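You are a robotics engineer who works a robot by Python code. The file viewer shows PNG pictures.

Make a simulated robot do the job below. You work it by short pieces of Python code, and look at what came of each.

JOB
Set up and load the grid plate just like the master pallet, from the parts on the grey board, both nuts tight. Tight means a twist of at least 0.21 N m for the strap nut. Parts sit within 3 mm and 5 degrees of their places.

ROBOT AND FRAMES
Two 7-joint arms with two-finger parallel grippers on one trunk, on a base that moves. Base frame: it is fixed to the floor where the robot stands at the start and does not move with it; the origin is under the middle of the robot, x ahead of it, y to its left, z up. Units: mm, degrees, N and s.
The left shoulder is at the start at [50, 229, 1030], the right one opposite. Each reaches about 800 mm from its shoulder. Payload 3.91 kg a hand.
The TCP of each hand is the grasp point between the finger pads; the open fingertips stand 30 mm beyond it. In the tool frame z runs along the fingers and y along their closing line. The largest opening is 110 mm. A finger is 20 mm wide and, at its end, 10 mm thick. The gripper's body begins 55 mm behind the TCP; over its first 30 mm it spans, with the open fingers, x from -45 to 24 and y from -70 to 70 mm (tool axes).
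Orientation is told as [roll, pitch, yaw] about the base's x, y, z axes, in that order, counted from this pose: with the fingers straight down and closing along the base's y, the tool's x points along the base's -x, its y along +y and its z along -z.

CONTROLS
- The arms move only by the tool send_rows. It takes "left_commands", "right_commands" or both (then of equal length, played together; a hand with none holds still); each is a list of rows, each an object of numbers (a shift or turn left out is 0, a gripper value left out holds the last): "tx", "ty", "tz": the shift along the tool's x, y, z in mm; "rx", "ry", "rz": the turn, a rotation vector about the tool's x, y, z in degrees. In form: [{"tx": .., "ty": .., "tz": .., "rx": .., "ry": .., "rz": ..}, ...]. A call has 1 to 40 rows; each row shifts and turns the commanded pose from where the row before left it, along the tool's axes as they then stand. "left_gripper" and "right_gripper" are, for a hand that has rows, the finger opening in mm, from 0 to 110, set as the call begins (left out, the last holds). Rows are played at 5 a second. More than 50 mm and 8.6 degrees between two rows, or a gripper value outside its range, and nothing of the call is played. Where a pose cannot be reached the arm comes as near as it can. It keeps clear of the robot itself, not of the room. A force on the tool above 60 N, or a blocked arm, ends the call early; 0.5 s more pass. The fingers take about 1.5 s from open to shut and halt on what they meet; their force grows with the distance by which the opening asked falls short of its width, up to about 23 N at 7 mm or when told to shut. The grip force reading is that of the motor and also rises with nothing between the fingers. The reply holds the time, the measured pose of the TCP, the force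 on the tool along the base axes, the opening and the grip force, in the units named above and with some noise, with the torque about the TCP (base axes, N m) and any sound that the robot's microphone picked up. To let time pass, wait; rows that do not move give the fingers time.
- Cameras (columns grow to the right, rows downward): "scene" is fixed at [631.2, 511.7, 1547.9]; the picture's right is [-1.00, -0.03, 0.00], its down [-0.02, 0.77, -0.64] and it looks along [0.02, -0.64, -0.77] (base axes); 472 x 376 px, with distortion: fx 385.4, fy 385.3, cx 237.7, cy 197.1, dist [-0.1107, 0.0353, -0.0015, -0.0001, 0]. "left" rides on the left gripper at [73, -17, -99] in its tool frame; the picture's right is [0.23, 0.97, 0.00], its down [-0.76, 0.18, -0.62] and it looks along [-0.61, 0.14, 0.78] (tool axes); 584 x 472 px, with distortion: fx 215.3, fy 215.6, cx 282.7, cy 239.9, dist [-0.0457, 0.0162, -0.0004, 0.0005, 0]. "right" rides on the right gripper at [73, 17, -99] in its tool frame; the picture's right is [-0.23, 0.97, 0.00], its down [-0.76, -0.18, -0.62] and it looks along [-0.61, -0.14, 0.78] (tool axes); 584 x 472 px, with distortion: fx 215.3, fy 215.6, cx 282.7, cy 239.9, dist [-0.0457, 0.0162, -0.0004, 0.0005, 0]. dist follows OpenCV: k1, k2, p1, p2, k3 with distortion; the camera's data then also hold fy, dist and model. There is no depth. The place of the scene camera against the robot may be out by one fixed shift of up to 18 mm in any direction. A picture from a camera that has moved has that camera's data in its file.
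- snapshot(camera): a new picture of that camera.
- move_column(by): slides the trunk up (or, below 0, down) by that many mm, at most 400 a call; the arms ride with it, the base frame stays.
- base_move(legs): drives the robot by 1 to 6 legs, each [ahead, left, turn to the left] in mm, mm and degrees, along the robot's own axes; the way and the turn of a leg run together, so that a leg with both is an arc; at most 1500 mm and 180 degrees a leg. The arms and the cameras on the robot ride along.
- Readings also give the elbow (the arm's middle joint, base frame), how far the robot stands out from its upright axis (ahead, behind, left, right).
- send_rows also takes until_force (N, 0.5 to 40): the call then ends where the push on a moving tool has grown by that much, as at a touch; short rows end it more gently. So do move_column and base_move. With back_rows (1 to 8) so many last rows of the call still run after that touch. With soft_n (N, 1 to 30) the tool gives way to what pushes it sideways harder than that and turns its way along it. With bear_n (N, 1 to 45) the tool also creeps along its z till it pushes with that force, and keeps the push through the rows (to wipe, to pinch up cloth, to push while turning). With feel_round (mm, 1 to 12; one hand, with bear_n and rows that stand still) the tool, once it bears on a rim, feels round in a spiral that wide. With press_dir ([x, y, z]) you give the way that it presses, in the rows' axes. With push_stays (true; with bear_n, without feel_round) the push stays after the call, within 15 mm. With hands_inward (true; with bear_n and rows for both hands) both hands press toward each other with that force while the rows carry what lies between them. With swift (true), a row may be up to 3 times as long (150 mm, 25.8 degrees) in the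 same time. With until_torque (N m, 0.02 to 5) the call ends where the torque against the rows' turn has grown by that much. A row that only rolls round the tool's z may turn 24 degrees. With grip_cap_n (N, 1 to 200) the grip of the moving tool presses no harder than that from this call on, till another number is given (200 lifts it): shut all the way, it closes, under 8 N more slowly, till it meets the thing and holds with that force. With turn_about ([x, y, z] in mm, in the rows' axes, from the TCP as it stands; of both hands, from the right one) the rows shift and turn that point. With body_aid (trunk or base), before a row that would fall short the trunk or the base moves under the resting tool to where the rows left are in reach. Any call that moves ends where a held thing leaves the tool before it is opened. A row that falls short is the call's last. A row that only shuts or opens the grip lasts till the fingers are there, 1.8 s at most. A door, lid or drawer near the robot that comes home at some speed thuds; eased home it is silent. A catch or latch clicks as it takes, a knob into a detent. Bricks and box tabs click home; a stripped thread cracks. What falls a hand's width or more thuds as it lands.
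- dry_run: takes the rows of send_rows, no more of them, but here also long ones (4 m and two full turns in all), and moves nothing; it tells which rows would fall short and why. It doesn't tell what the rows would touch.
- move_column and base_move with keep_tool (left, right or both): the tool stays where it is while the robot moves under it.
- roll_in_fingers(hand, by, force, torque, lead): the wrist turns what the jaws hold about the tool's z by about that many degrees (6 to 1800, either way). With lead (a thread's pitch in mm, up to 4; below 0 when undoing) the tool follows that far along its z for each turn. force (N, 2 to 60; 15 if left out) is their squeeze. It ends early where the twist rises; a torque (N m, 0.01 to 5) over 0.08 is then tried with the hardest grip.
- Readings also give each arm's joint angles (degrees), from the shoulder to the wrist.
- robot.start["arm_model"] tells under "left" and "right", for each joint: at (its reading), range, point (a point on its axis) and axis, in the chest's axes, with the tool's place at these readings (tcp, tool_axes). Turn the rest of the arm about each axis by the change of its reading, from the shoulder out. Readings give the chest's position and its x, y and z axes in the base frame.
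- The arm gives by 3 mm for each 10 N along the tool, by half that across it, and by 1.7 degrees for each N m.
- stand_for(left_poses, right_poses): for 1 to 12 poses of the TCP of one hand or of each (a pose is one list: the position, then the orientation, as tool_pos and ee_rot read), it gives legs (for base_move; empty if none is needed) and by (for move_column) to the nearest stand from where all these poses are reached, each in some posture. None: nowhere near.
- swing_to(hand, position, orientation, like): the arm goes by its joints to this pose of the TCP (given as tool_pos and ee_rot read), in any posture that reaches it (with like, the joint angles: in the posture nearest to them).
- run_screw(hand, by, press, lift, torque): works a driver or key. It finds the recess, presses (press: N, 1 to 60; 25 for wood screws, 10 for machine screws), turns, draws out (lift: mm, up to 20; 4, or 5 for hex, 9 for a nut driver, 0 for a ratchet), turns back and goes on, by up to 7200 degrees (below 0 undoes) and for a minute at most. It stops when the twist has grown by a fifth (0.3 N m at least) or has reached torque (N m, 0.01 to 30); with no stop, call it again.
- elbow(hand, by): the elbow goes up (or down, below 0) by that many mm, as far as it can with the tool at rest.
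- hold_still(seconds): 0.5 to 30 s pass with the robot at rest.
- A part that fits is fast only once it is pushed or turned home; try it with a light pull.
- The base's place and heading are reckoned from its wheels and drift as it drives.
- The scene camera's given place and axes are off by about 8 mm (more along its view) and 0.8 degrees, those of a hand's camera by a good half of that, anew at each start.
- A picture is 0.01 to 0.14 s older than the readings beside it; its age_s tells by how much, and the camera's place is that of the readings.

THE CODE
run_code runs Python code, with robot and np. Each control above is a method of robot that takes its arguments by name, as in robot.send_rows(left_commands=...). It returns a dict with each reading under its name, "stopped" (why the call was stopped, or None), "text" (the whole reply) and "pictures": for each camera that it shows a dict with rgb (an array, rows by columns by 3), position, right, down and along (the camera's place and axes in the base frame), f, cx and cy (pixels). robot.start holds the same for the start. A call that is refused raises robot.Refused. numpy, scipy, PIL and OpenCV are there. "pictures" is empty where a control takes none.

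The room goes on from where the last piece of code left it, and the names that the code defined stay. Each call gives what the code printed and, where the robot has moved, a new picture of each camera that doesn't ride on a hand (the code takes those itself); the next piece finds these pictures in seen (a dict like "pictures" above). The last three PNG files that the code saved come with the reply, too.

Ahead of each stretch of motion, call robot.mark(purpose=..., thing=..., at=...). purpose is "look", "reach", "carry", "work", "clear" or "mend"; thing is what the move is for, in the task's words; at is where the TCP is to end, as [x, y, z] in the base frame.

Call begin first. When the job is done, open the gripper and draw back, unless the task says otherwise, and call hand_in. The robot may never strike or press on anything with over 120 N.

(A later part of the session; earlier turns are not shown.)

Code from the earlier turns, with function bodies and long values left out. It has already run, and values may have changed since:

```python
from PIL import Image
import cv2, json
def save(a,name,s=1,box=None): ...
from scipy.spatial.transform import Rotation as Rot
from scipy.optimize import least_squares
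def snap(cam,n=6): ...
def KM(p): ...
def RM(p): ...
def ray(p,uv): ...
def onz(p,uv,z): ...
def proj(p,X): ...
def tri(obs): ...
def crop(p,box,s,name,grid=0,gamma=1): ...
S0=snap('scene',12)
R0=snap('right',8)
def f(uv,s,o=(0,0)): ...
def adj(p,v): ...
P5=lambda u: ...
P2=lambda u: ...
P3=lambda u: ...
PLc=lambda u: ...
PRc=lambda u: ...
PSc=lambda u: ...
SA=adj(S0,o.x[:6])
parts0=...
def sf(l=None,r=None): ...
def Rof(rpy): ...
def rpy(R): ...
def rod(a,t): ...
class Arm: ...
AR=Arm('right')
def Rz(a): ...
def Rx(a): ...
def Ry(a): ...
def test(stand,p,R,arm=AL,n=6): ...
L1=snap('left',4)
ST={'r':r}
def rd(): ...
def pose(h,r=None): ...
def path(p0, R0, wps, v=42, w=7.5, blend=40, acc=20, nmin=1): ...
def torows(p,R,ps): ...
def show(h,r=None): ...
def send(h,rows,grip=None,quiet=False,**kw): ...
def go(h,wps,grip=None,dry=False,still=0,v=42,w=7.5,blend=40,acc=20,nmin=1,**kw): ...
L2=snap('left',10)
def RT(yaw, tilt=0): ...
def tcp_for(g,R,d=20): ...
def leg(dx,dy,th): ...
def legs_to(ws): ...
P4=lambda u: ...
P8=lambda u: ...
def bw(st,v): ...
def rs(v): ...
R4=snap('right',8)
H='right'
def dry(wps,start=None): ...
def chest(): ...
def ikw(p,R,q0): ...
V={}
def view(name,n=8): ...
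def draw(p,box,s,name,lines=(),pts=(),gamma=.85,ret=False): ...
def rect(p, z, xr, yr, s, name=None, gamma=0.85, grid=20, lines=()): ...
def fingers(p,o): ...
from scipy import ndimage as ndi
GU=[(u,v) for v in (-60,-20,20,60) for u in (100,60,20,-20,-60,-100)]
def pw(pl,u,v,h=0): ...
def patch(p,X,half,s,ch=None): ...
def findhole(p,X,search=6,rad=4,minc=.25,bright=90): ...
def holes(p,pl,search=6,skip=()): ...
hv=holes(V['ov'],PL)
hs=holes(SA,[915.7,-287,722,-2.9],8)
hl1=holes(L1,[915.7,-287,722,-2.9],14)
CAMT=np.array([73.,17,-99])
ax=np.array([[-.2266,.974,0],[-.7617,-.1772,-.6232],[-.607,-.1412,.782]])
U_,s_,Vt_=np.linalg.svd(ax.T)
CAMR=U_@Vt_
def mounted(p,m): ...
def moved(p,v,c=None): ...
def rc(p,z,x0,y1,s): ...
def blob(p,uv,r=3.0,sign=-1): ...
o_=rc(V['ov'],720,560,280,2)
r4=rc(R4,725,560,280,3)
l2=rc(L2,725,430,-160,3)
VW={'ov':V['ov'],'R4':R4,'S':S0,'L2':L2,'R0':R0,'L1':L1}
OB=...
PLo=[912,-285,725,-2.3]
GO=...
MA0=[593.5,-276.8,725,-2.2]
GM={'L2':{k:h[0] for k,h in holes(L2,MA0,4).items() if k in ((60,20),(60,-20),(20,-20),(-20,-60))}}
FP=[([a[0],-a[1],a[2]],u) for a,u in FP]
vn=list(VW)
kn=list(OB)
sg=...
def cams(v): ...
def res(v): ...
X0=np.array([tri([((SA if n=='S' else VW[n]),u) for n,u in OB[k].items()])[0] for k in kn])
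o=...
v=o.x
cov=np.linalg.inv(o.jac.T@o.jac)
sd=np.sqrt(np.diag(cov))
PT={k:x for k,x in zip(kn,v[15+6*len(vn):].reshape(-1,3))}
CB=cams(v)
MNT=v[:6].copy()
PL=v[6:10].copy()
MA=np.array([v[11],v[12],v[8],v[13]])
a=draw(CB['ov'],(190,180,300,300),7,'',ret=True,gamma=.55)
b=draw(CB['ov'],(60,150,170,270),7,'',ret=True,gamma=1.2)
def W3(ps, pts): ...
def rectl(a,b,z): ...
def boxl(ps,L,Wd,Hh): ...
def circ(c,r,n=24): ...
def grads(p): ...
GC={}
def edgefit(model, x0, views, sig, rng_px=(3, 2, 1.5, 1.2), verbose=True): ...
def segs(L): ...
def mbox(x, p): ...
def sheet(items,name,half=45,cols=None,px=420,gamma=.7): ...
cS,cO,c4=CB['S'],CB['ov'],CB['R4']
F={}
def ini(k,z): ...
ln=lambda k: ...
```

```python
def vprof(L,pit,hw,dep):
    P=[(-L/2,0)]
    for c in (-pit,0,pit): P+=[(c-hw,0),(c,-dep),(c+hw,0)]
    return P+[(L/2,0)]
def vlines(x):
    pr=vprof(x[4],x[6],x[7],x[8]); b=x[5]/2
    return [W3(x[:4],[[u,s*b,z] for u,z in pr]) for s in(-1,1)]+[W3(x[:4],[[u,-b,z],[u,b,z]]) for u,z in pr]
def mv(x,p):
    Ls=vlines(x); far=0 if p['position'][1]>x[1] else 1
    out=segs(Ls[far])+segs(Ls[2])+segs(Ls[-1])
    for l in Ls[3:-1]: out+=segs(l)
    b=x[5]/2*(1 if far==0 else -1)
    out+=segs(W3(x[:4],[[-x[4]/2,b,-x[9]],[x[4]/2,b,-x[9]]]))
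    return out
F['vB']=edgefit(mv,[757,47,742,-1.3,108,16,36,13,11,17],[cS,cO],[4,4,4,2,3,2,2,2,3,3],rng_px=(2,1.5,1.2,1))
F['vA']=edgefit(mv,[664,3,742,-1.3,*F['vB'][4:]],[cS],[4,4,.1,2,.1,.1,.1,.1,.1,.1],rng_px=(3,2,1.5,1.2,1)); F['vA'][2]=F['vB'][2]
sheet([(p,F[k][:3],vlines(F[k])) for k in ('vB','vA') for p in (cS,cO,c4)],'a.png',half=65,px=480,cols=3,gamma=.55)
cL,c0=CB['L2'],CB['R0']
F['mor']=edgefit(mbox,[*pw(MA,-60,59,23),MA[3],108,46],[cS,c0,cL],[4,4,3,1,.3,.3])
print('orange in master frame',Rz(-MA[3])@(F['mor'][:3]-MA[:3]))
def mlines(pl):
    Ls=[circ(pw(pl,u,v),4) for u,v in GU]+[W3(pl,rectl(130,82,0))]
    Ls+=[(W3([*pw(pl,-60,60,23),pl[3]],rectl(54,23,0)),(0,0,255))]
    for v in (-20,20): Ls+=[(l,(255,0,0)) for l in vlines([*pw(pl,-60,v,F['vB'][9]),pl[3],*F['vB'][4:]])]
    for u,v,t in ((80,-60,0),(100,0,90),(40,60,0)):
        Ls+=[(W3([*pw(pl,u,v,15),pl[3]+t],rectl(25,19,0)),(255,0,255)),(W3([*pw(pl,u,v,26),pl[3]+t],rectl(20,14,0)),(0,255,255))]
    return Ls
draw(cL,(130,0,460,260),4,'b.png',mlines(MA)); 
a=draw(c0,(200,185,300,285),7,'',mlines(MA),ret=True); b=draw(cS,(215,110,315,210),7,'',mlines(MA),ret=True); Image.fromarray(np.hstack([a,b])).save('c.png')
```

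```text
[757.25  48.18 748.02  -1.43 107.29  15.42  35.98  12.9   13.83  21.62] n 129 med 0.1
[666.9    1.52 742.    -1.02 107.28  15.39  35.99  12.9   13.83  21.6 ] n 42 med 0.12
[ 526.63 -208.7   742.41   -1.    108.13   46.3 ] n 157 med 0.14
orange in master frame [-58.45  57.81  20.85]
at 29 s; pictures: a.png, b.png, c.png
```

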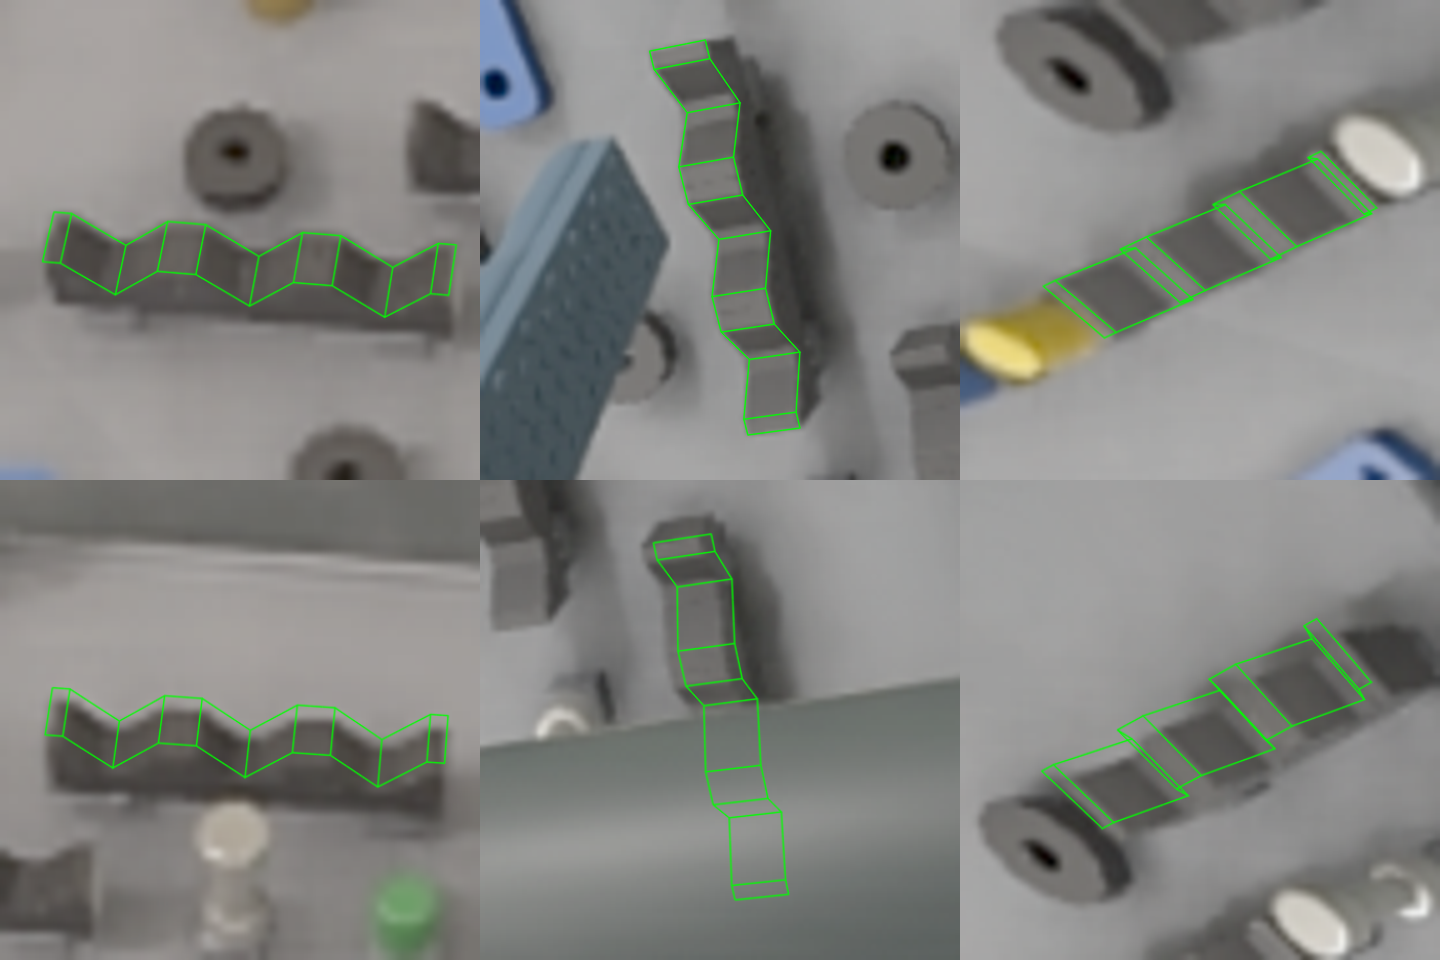

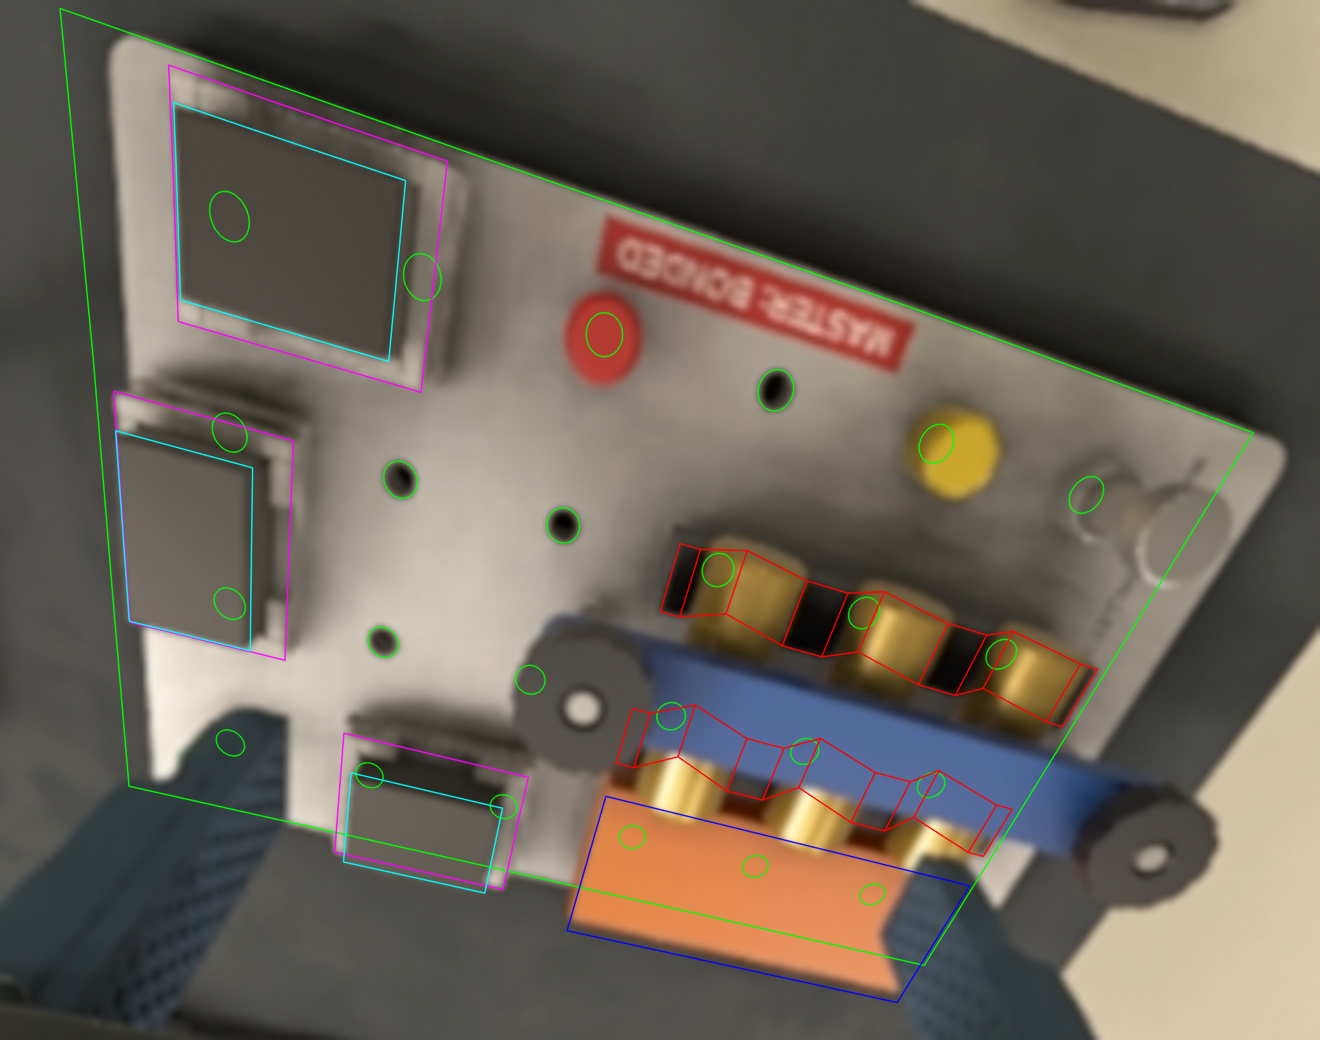

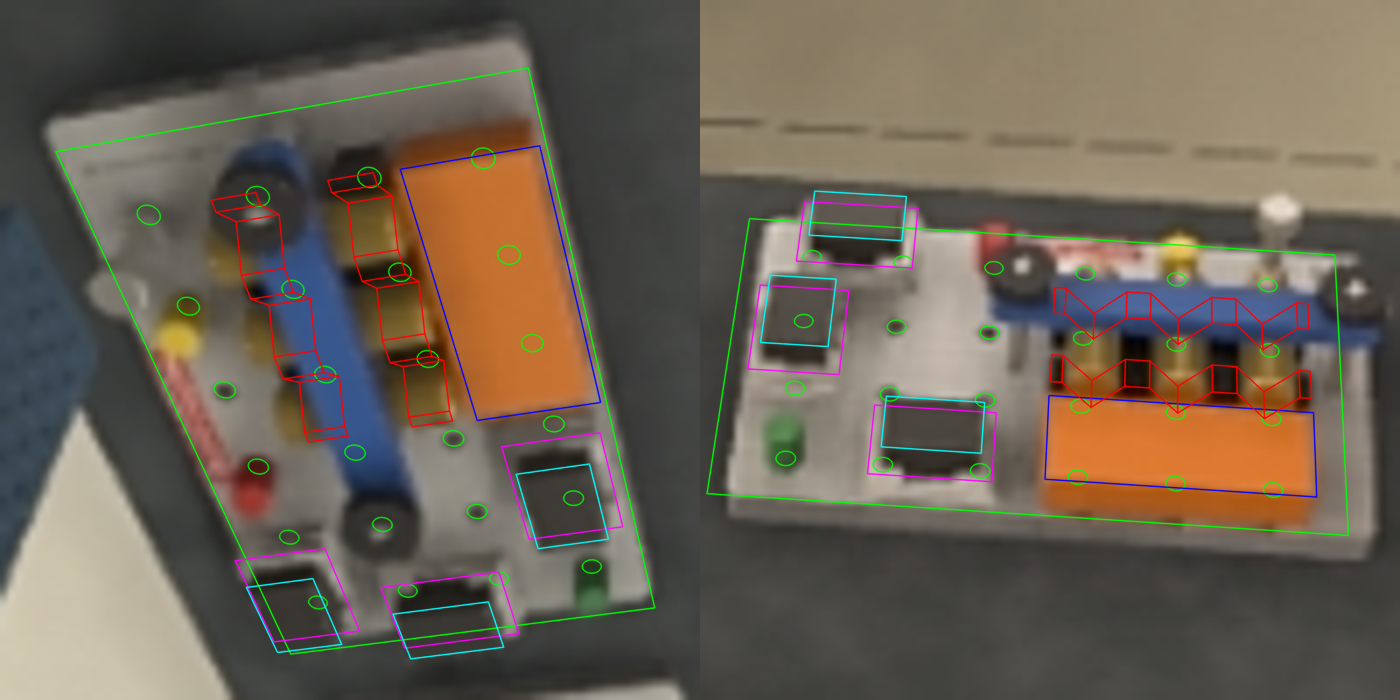

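```python
def view(name,n=6):
    p=snap(H,n); p['tcp'],p['R']=pose(H)
    Rt=RM(p)@CAMR.T; p['Rc']=Rt; p['tc']=p['position']-Rt@CAMT
    V[name]=p; print('  view',name,'cam-derived minus read',p['tc']-p['tcp'],np.degrees(Rot.from_matrix(Rt@p['R'].T).as_rotvec())); return mounted(p,MNT)
F['vA'][:3]=[667.5,4.5,748]
x=F['vB']; Rg=RT(180+x[3],0)
robot.mark(purpose='reach',thing='V rail',at=[x[0],x[1],760])
go(H,[([x[0],x[1],800],Rg)],grip=44,still=2)
p=view('vB_h')
F['vB']=edgefit(mv,F['vB'],[cS,cO,p],[4,4,4,2,3,2,2,2,3,3],rng_px=(3,2,1.5,1.2,1))
draw(p,(100,0,480,290),3,'a.png',vlines(F['vB'])+vlines(F['vA']),gamma=.6)
```

```text
t 30.3 pos [757.0, 49.6, 802.8] rot [0.0, 0.0, 178.8] F [-0.5, -0.7, 0.0] T [0.0, -0.01, -0.01] open 43.7 grip 0.1 
  q [97.7, 104.6, -101.3, 91.7, -92.0, 86.2, 70.7] elb [631.9, -225.5, 1013.9] chest [105.2, -143.0, 1025.8] stop None
  NOTE ["right joints allow a turn about the tool's z of: [100.0, -240.0]", 'stops so far: 1']
  view vB_h cam-derived minus read [-0.09 -1.   -0.08] [ 0.06  0.   -0.13]
[757.25  47.42 749.41  -1.43 107.35  15.98  35.65  12.97  15.88  22.25] n 294 med 0.17
at 30 s; pictures: scene, a.png
```

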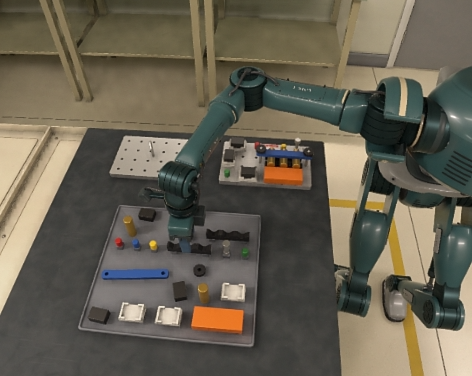

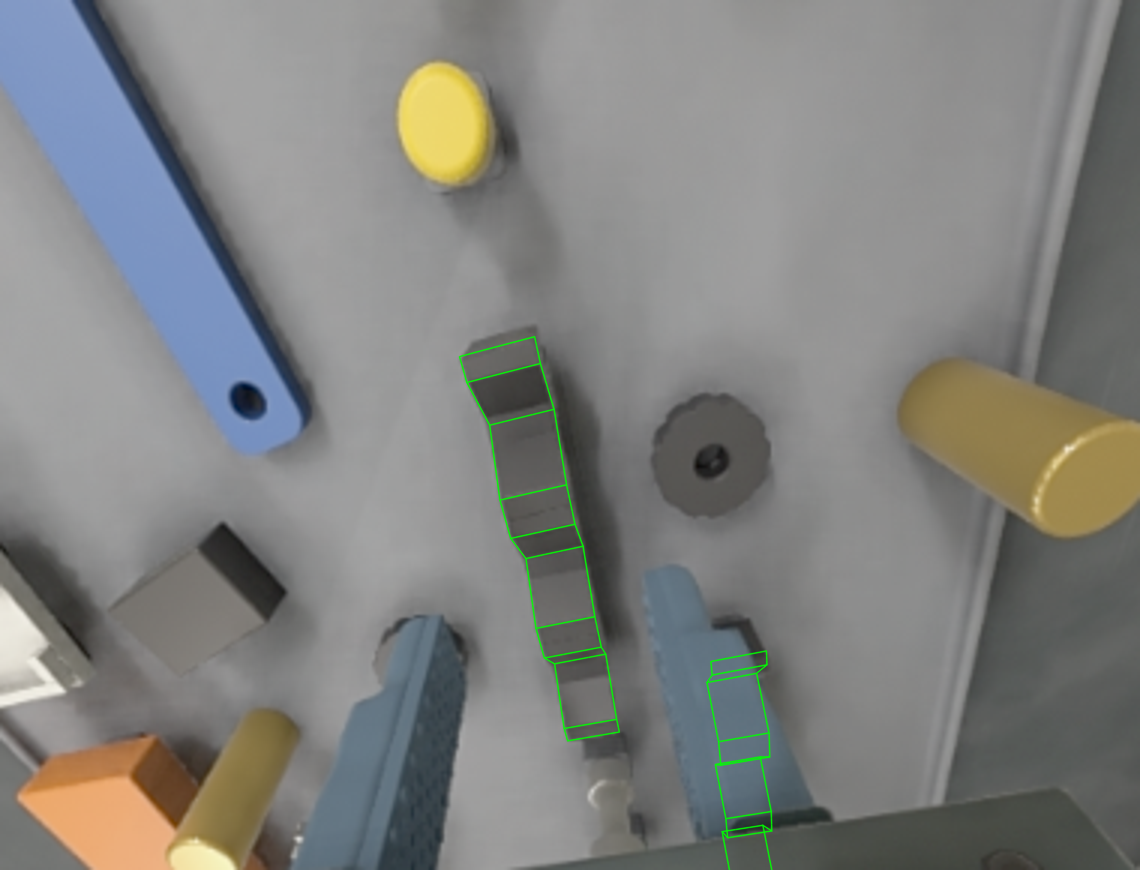

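```python
def ringfit(p,c,r,sig=(3,3,.01,1),rng_px=(4,2.5,1.5,1),views=None,verbose=False):
    m=lambda x,q: segs(circ(x[:3],x[3],20))
    return edgefit(m,[*c,r],views or [p],sig,rng_px,verbose)
for k,rr in (('st1',4),('nutA',3.5),('yellow',7.5)):
    a=ringfit(p,PT[k],rr); print(k,PT[k],a,'both',ringfit(p,PT[k],rr,(3,3,3,1),views=[p,cO]))
print(robot.snapshot(camera='right')['text'], robot.snapshot(camera='right')['pictures']['right']['position'],V['vB_h']['position'])
c,C=chest(); pf,Rf,_=AR.fk(rd()['right_joint angles']); print('fk',C@pf+c)
```

```text
st1 [812.7  114.21 723.12] [811.95 113.79 723.12   4.41] both [811.95 113.81 723.09   4.41]
nutA [769.48   3.02 726.5 ] [768.61   2.19 726.5    4.43] both [769.75   2.69 729.66   4.36]
yellow [846.83  46.49 744.94] [846.46  45.45 744.94   8.08] both [846.08  45.05 748.84   7.86]
taken [829.5  29.8 901.7] [829.5  29.8 901.7]
fk [756.71  48.82 803.5 ]
at 30 s; pictures: none, as the robot has not moved
```

```python
def pose(h,r=None):
    # the hand camera's place gives the least noisy tool pose
    if h=='right' and r is None:
        q=robot.snapshot(camera='right')['pictures']['right']; Rt=RM(q)@CAMR.T
        return q['position']-Rt@CAMT,Rt
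    r=r or rd(); return np.array(r[h+'_tool_pos'],float),Rof(r[h+'_ee_rot'])
def view(name,n=6):
    p=snap(H,n); Rt=RM(p)@CAMR.T; p['R']=p['Rc']=Rt; p['tcp']=p['tc']=p['position']-Rt@CAMT
    V[name]=p; return mounted(p,MNT)
def show(h,r=None):
    r=r or rd(); p,R=pose(h)
    print('t',r['clock'],'pos',p,'read',r[h+'_tool_pos'],'rot',rpy(R),'F',r[h+'_force'],'T',r[h+'_wrist_torque'],'open',r[h+'_opening'],'grip',r[h+'_finger_force'],'\n  q',r[h+'_joint angles'],'elb',r[h+'_elbow'],'chz',r['chest position'][2],'stop',r['stopped'])
    ex=[l for l in r['text'].split('\n') if not l.startswith(('clock','left_','right_','trunk travel','robot x','stands out','chest ','right joints allow','stops so far'))]
    if ex: print('  NOTE',ex)
def grip(o,**kw): return send(H,[{}],grip=o,**kw)
x=F['vB']; Rg=RT(180+x[3],0)
go(H,[([x[0]-.3,x[1]-.2,760.5],Rg)],grip=30,still=1)
p=view('vB_g0')
draw(p,(170,60,420,290),4,'a.png',vlines(F['vB'])+fingers(p,30),gamma=.6)
```

```text
t 31.5 pos [755.94  46.45 757.66] read [755.8, 47.4, 758.8] rot [ -0.11  -0.1  178.7 ] F [-0.7, 0.0, -0.5] T [0.02, -0.03, 0.0] open 29.6 grip 0.0 
  q [94.2, 103.6, -106.7, 90.8, -91.1, 77.3, 70.8] elb [635.6, -222.2, 1013.5] chz 1025.7 stop None
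at 32 s; pictures: scene, a.png
```

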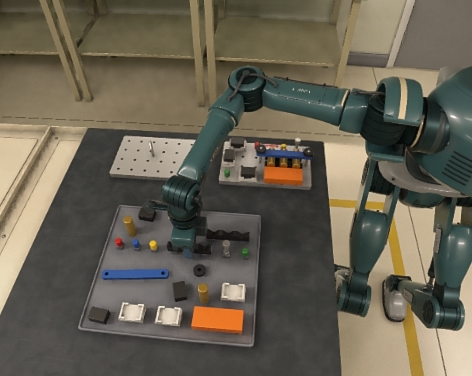

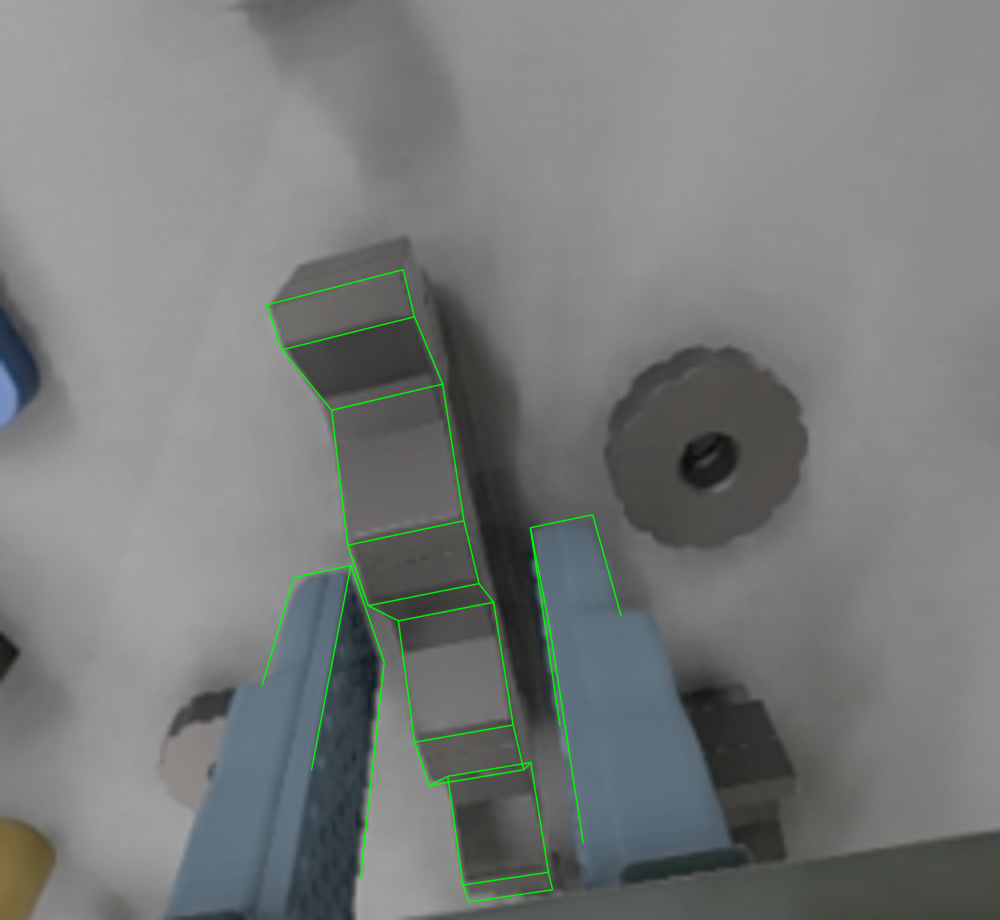

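```python
CMD={'p':np.array([756.4,46.3,758.1]),'R':pose(H)[1]}
def apply_rows(p,R,rows):
    for w in rows:
        p=p+R@np.array([w.get(k,0) for k in('tx','ty','tz')]); R=R@Rot.from_rotvec(np.radians([w.get(k,0) for k in('rx','ry','rz')])).as_matrix()
    return p,R
def resync(): CMD['p'],CMD['R']=pose(H)
def send(h,rows,grip=None,quiet=False,**kw):
    a={h+'_commands':rows}
    if grip is not None: a[h+'_gripper']=grip
    r=robot.send_rows(**a,**kw); ST['r']=r
    if r['stopped'] or any(k in kw for k in('bear_n','soft_n')) or 'fall short' in r['text'] or 'fell short' in r['text']: resync(); CMD['sync']=True
    else: CMD['p'],CMD['R']=apply_rows(CMD['p'],CMD['R'],rows); CMD['sync']=False
    if not quiet:
        show(h); p,R=pose(h); print('  err',p-CMD['p'],np.degrees(Rot.from_matrix(R@CMD['R'].T).as_rotvec()),'resynced' if CMD['sync'] else '')
    return r
def go(h,wps,grip=None,dry=False,still=0,v=42,w=7.5,blend=40,acc=20,nmin=1,**kw):
    p,R=CMD['p'],CMD['R']; rows=torows(p,R,path(p,R,wps,v,w,blend,acc,nmin))+[{}]*still
    t=robot.dry_run(**{h+'_commands':rows})['text']
    if dry: print(len(rows),t); return
    if 'every row is in reach' not in t: raise RuntimeError(t)
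    return send(h,rows,grip,**kw)
def mv2(x,p): # x,y,ztop,yaw,L,W,H : flats, ends
    Lh,b=x[4]/2,x[5]/2; out=[]
    for u0,u1 in ((-Lh,-49),(-23,-13),(13,23),(49,Lh)):
        out+=segs(W3(x[:4],[[u0,-b,0],[u1,-b,0],[u1,b,0],[u0,b,0],[u0,-b,0]]))
    loc=Rz(-x[3])@(p['position']-x[:3])
    if loc[0]>Lh+5: out+=segs(W3(x[:4],[[Lh,-b,0],[Lh,-b,-x[6]],[Lh,b,-x[6]],[Lh,b,0]]))
    return out
ph=mounted(V['vB_h'],MNT); pg=mounted(V['vB_g0'],MNT)
xa=edgefit(mv2,[757.2,47.4,748.5,-1.4,108,16,22],[cO,ph,pg],[3,3,3,2,2,1,2],rng_px=(2,1.5,1.2,1))
xb=edgefit(mv2,xa,[pg],[3,3,.01,2,.01,.01,.01],rng_px=(2,1.5,1.2,1))
xc=edgefit(mv2,xa,[ph],[3,3,.01,2,.01,.01,.01],rng_px=(2,1.5,1.2,1))
F['vB']=xa
go(H,[([xb[0],xb[1],760.8],RT(180+xb[3],0))])
grip(0)
p=view('vB_g1'); xd=edgefit(mv2,xb,[p],[3,3,.01,2,.01,.01,.01],rng_px=(2,1.5,1.2,1))
draw(p,(170,60,420,290),4,'a.png',[np.array(s) for s in mv2(xd,p)],gamma=.6)
```

```text
[756.88  47.39 747.94  -1.3  106.92  16.03  22.63] n 215 med 0.21
[756.95  47.32 747.94  -1.25 106.91  16.03  22.63] n 116 med 0.13
[756.6   47.41 747.94  -1.31 106.92  16.03  22.63] n 79 med 0.13
t 32.0 pos [757.13  47.85 761.54] read [757.6, 48.0, 761.6] rot [  0.03  -0.04 178.73] F [0.8, -0.8, 0.0] T [0.0, 0.0, 0.0] open 29.6 grip 0.0 
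  q [94.2, 103.4, -106.4, 90.5, -91.1, 77.7, 70.7] elb [633.1, -218.1, 1015.4] chz 1025.7 stop None
  err [0.18 0.53 0.74] [-0.03  0.04 -0.02] 
t 32.8 pos [757.15  47.86 761.63] read [757.6, 48.0, 761.7] rot [  0.03  -0.03 178.73] F [0.8, -0.8, 0.5] T [-0.01, 0.0, 0.0] open 15.4 grip 23.6 
  q [94.2, 103.4, -106.4, 90.5, -91.1, 77.7, 70.7] elb [633.1, -218.1, 1015.4] chz 1025.7 stop None
  err [0.2  0.53 0.83] [-0.03  0.03 -0.02] 
[756.76  48.21 747.94  -1.26 106.92  16.03  22.63] n 99 med 0.21
at 33 s; pictures: scene, a.png
```

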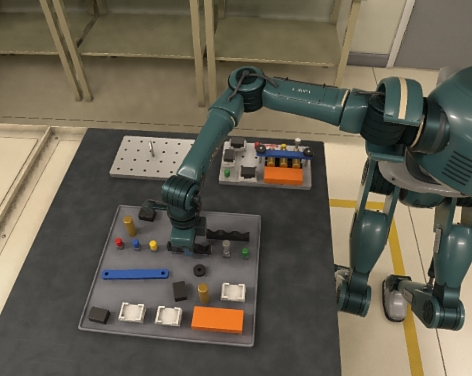

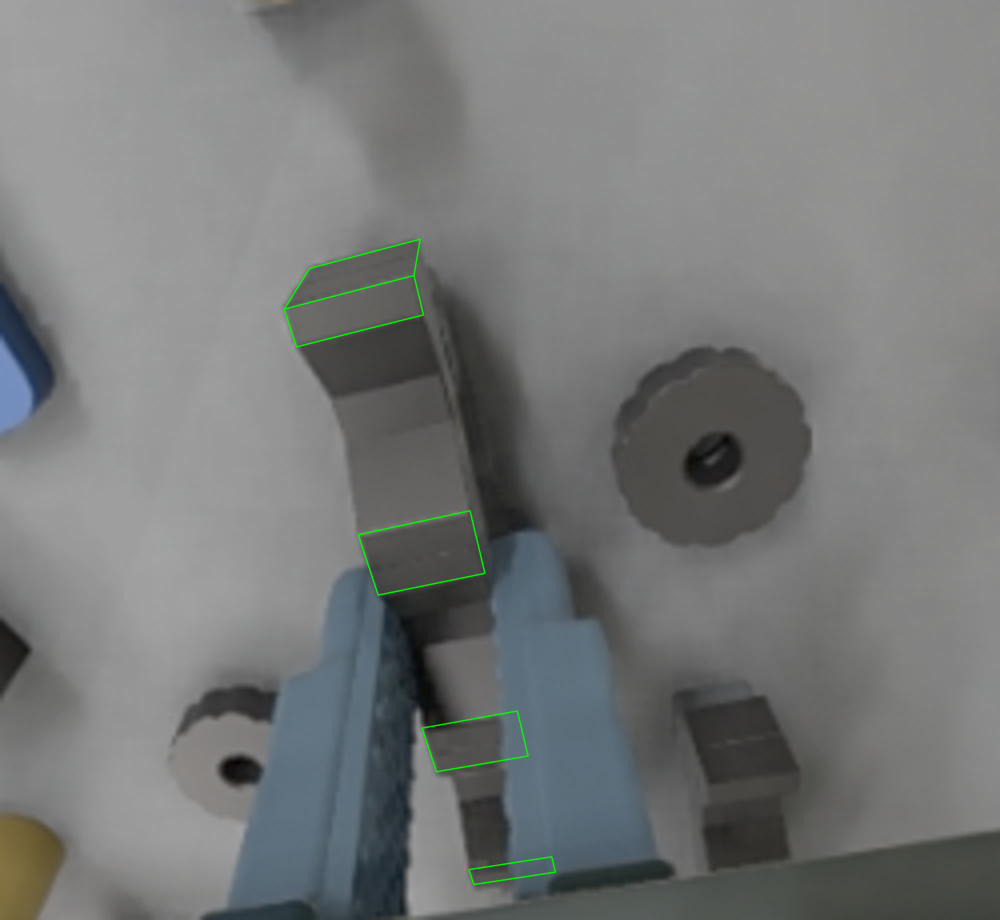

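```python
def Tm(p,R): T=np.eye(4);T[:3,:3]=R;T[:3,3]=p; return T
def inhand(pos,yaw,view_):  # pose of the part's bottom centre in the tool frame
    return np.linalg.inv(Tm(view_['tcp'],view_['R']))@Tm(pos,Rz(yaw))
def tool_for(G,pos,yaw):
    T=Tm(pos,Rz(yaw))@np.linalg.inv(G); return T[:3,3],T[:3,:3]
G=inhand([xd[0],xd[1],xd[2]-22.5],xd[3],p); print(G)
tp,tR=tool_for(G,pw(PL,-60,-20,22),PL[3]); print(tp)
robot.mark(purpose='carry',thing='V rail',at=tp-[0,0,22])
p0=CMD['p'].copy()
go(H,[(p0+[0,0,90],CMD['R']),([tp[0],tp[1],842],tR),(tp,tR)],still=2,acc=14)
p=view('vB_p'); hh=holes(p,PL,3); print(len(hh)); print(np.array([list(k)+list(h[1]-pw(PL,*k))[:2]+[h[2]] for k,h in hh.items()]))
draw(p,(0,0,584,300),2,'a.png',[circ(pw(PL,u,v),4) for u,v in GU],gamma=.8)
```

```text
[[ 1.   -0.   -0.   -0.37]
 [-0.   -1.    0.   -0.37]
 [-0.   -0.   -1.   36.18]
 [ 0.    0.    0.    1.  ]]
[ 845.77 -291.4   779.74]
t 36.3 pos [ 843.51 -292.8   780.37] read [843.8, -291.6, 781.0] rot [  0.06  -0.15 178.19] F [0.0, -0.2, 0.0] T [-0.01, -0.01, -0.03] open 15.4 grip 22.7 
  q [102.4, 133.2, -96.3, 65.1, -98.9, 89.1, 16.4] elb [549.3, -346.6, 978.9] chz 1024.2 stop None
  err [-2.26 -1.4   0.63] [-0.02  0.12 -0.32] 
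12
[[  20.    -60.     -1.92   -0.3     3.95]
 [ -20.    -60.     -1.79   -0.3     3.97]
 [ -60.    -60.     -1.77   -0.16    4.01]
 [-100.    -60.     -1.73   -0.12    3.91]
 [  20.    -20.     -1.96   -0.45    3.98]
 [  20.     20.     -1.84   -0.38    4.09]
 [ -20.     20.     -1.79   -0.34    4.04]
 [ -60.     20.     -1.79   -0.17    3.99]
 [  20.     60.     -1.78   -0.32    4.07]
 [ -20.     60.     -1.75   -0.22    4.03]
 [ -60.     60.     -1.78   -0.11    3.95]
 [-100.     60.     -1.71   -0.02    3.88]]
at 36 s; pictures: scene, a.png
```

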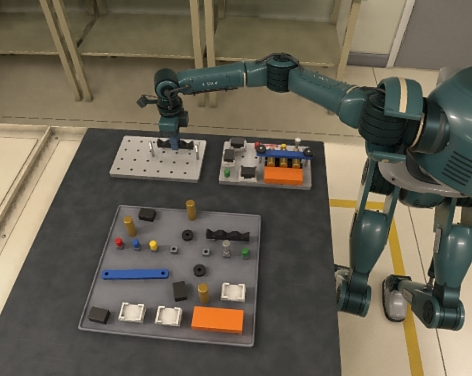

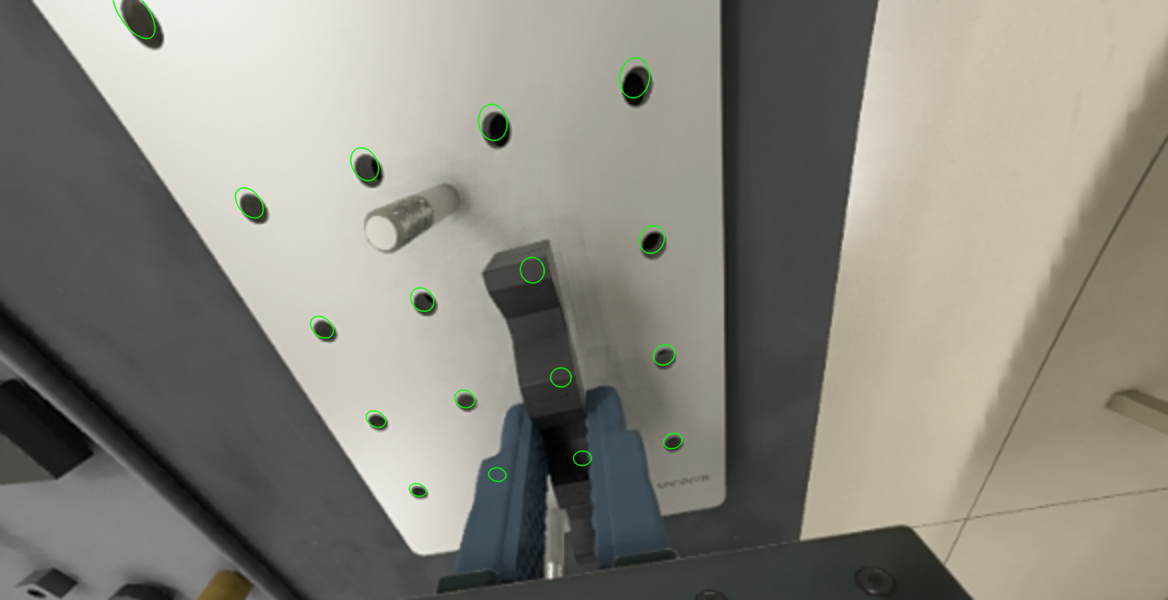

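```python
def platefit(p,pl0=None,search=3,zsig=3,skip=(),verbose=True):
    pl0=PL if pl0 is None else pl0
    hh=holes(p,pl0,search,skip); ks=list(hh); U=np.array([hh[k][0] for k in ks])
    o=least_squares(lambda x:np.r_[((proj(p,np.array([pw(x,*k) for k in ks]))-U)/.15).ravel(),(x-pl0)/[5,5,zsig,.5]],pl0,loss='cauchy')
    if verbose: print('plate',o.x,'n',len(ks),'med px',np.round(np.median(np.abs(o.fun[:-4]))*.15,2))
    p['holes']={k:hh[k][0] for k in ks}
    return o.x
def partpose(G,p):
    T=Tm(p['tcp'],p['R'])@G; return T[:3,3],np.degrees(np.arctan2(T[1,0],T[0,0]))
pl=platefit(p)
b,yw=partpose(G,p); print('rail by G',b,yw)
xe=edgefit(mv2,[b[0],b[1],b[2]+22.5,yw,*xd[4:]],[p],[3,3,.01,2,.01,.01,.01],rng_px=(2,1.5,1.2,1))
print('target',pw(pl,-60,-20),pl[3])
c,C=chest(); pf,Rf,_=AR.fk(rd()['right_joint angles']); print('fk',C@pf+c, rd()['robot x, y, heading'],c)
a=draw(p,(200,70,380,290),5,'',[np.array(s) for s in mv2(xe,p)]+[circ(pw(pl,u,v),4) for u,v in GU],gamma=.6,ret=True)
b_=draw(mounted(V['vB_g1'],MNT),(200,70,380,290),5,'',[],gamma=.6,ret=True)
Image.fromarray(np.hstack([a,b_])).save('a.png')
S5=dict(cS,rgb=snap('scene',8)['rgb']); draw(S5,(140,115,260,270),7,'b.png',[circ(W3(xa[:4],[s*40,0,-22.5]),4) for s in(-1,1)],gamma=.7)
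```

```text
plate [ 904.05 -272.88  721.5    -1.56] n 12 med px 0.06
rail by G [ 843.06 -292.45  744.19] -1.8054161525914645
[ 843.23 -292.48  766.69   -1.83  106.92   16.03   22.63] n 90 med 0.15
target [ 843.53 -291.23  721.5 ] -1.5618044189218578
fk [ 843.84 -291.54  781.15] [104.9, -144.0, 82.1] [ 104.4 -141.6 1024.2]
at 36 s; pictures: a.png, b.png
```

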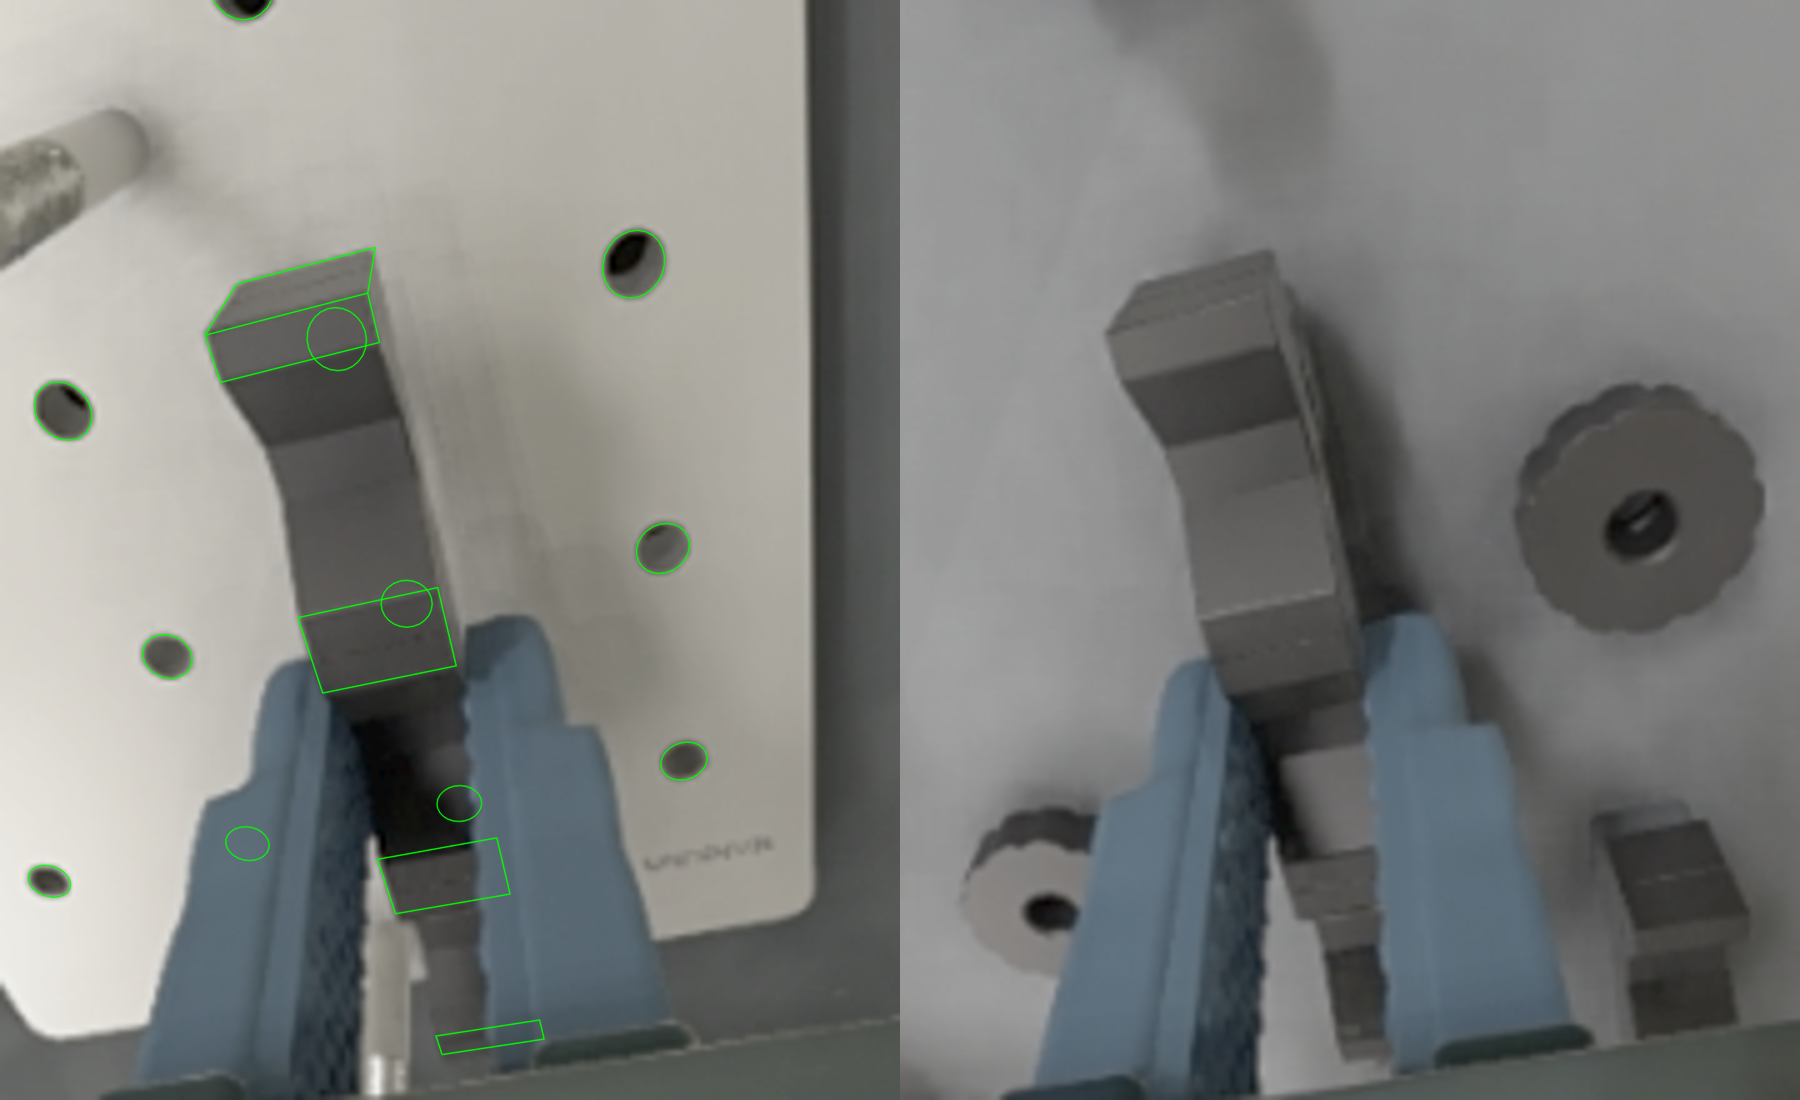

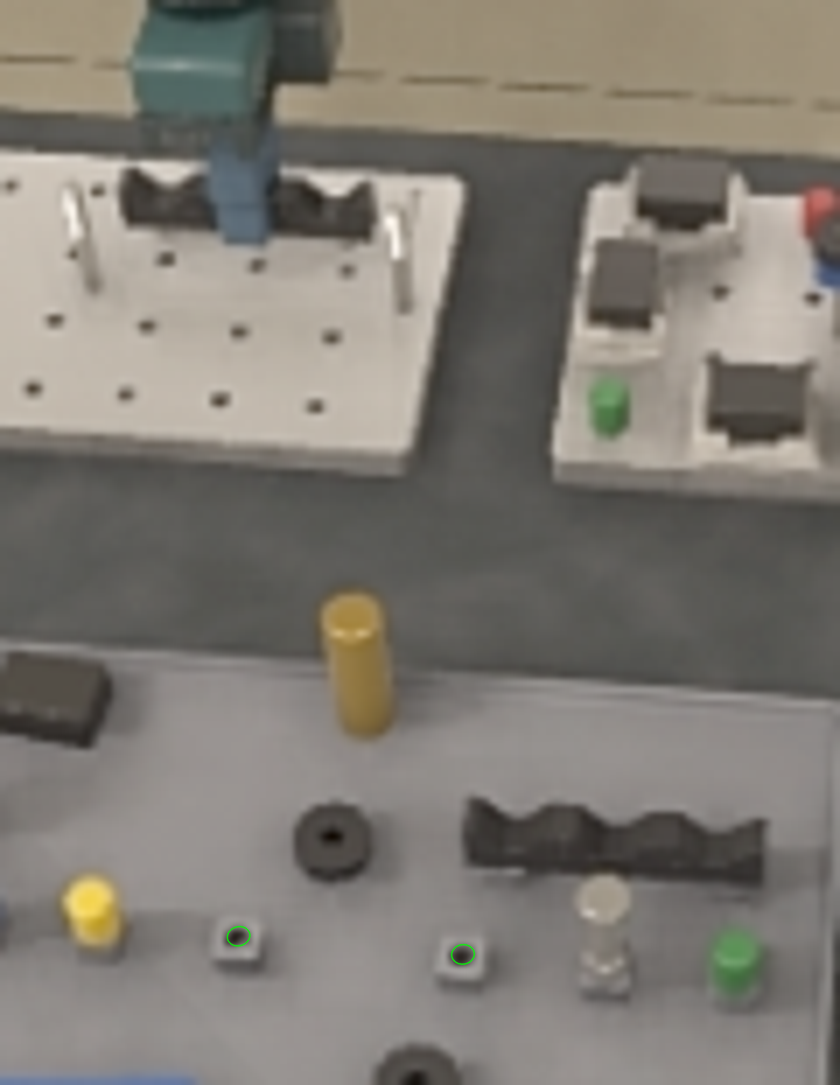

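```python
def delta(p,G,pl,u,v,h,th=0):
    # commanded pose that puts the part's bottom centre h above (u,v), by the difference seen in this picture
    tp,tR=tool_for(G,pw(pl,u,v,h),pl[3]+th)
    dR=tR@p['R'].T
    print('  shift',tp-p['tcp'],'turn',np.degrees(Rot.from_matrix(dR).as_rotvec()))
    return CMD['p']+tp-p['tcp'],dR@CMD['R']
PL=pl.copy()
go(H,[delta(p,G,pl,-60,-20,13.5)],still=2,nmin=2)
p=view('vB_p2'); pl=platefit(p); d=delta(p,G,pl,-60,-20,0)
```

```text
shift [ 0.39  1.2  -9.19] turn [ 0.02 -0.12  0.24]
t 37.2 pos [ 845.25 -291.48  771.71] read [845.6, -290.9, 772.0] rot [  0.04  -0.09 178.68] F [-0.2, 0.0, -0.1] T [0.02, 0.01, 0.0] open 15.4 grip 22.7 
  q [103.2, 132.9, -97.9, 64.7, -98.9, 88.0, 15.9] elb [549.6, -348.4, 979.1] chz 1024.2 stop None
  err [-0.91 -1.28  1.15] [-0.02  0.19 -0.08] 
plate [ 904.91 -273.61  721.59   -1.58] n 12 med px 0.08
  shift [ -0.49  -0.83 -13.93] turn [ 0.   -0.07 -0.26]
at 37 s; pictures: scene
```

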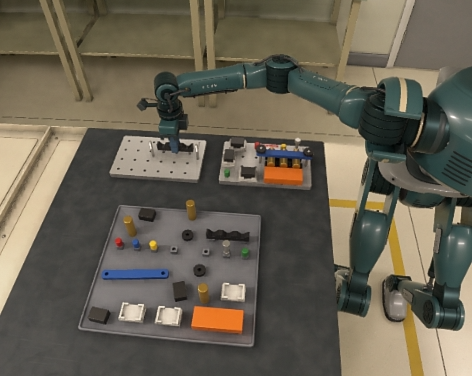

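```python
def lower(d,drop,first=1.5,extra=1.5,step=3,uf=8,**kw):
    # d: pose when home; go over it, then straight down a little past it
    p,R=CMD['p'],CMD['R']; z0=p[2]; zs=[z0-first]; ze=d[0][2]-extra
    n=max(1,int(np.ceil((zs[0]-ze)/step))); zs+=list(np.linspace(zs[0],ze,n+1)[1:])
    ps=[(np.array([d[0][0],d[0][1],z]),d[1]) for z in zs]
    return send(H,torows(p,R,ps)+[{}]*2,until_force=uf,**kw)
robot.mark(purpose='work',thing='V rail',at=d[0])
lower(d,0)
p=view('vB_p3'); pl=platefit(p); d=delta(p,G,pl,-60,-20,0)
draw(p,(150,40,430,290),4,'a.png',[circ(pw(pl,u,v),4) for u,v in GU],gamma=.7)
```

```text
t 39.0 pos [ 844.5  -291.73  756.83] read [843.2, -291.9, 756.9] rot [  0.12   0.11 178.36] F [-0.2, -0.9, 0.1] T [-0.01, 0.04, 0.06] open 15.4 grip 22.8 
  q [104.6, 133.2, -100.5, 64.4, -99.2, 85.8, 16.1] elb [549.3, -347.1, 970.6] chz 1024.2 stop None
  err [-1.18 -0.71  1.71] [-0.12  0.06 -0.14] 
plate [ 904.63 -273.39  722.28   -1.56] n 11 med px 0.05
  shift [-0.01 -0.37  1.63] turn [0.1  0.13 0.08]
at 39 s; pictures: scene, a.png
```

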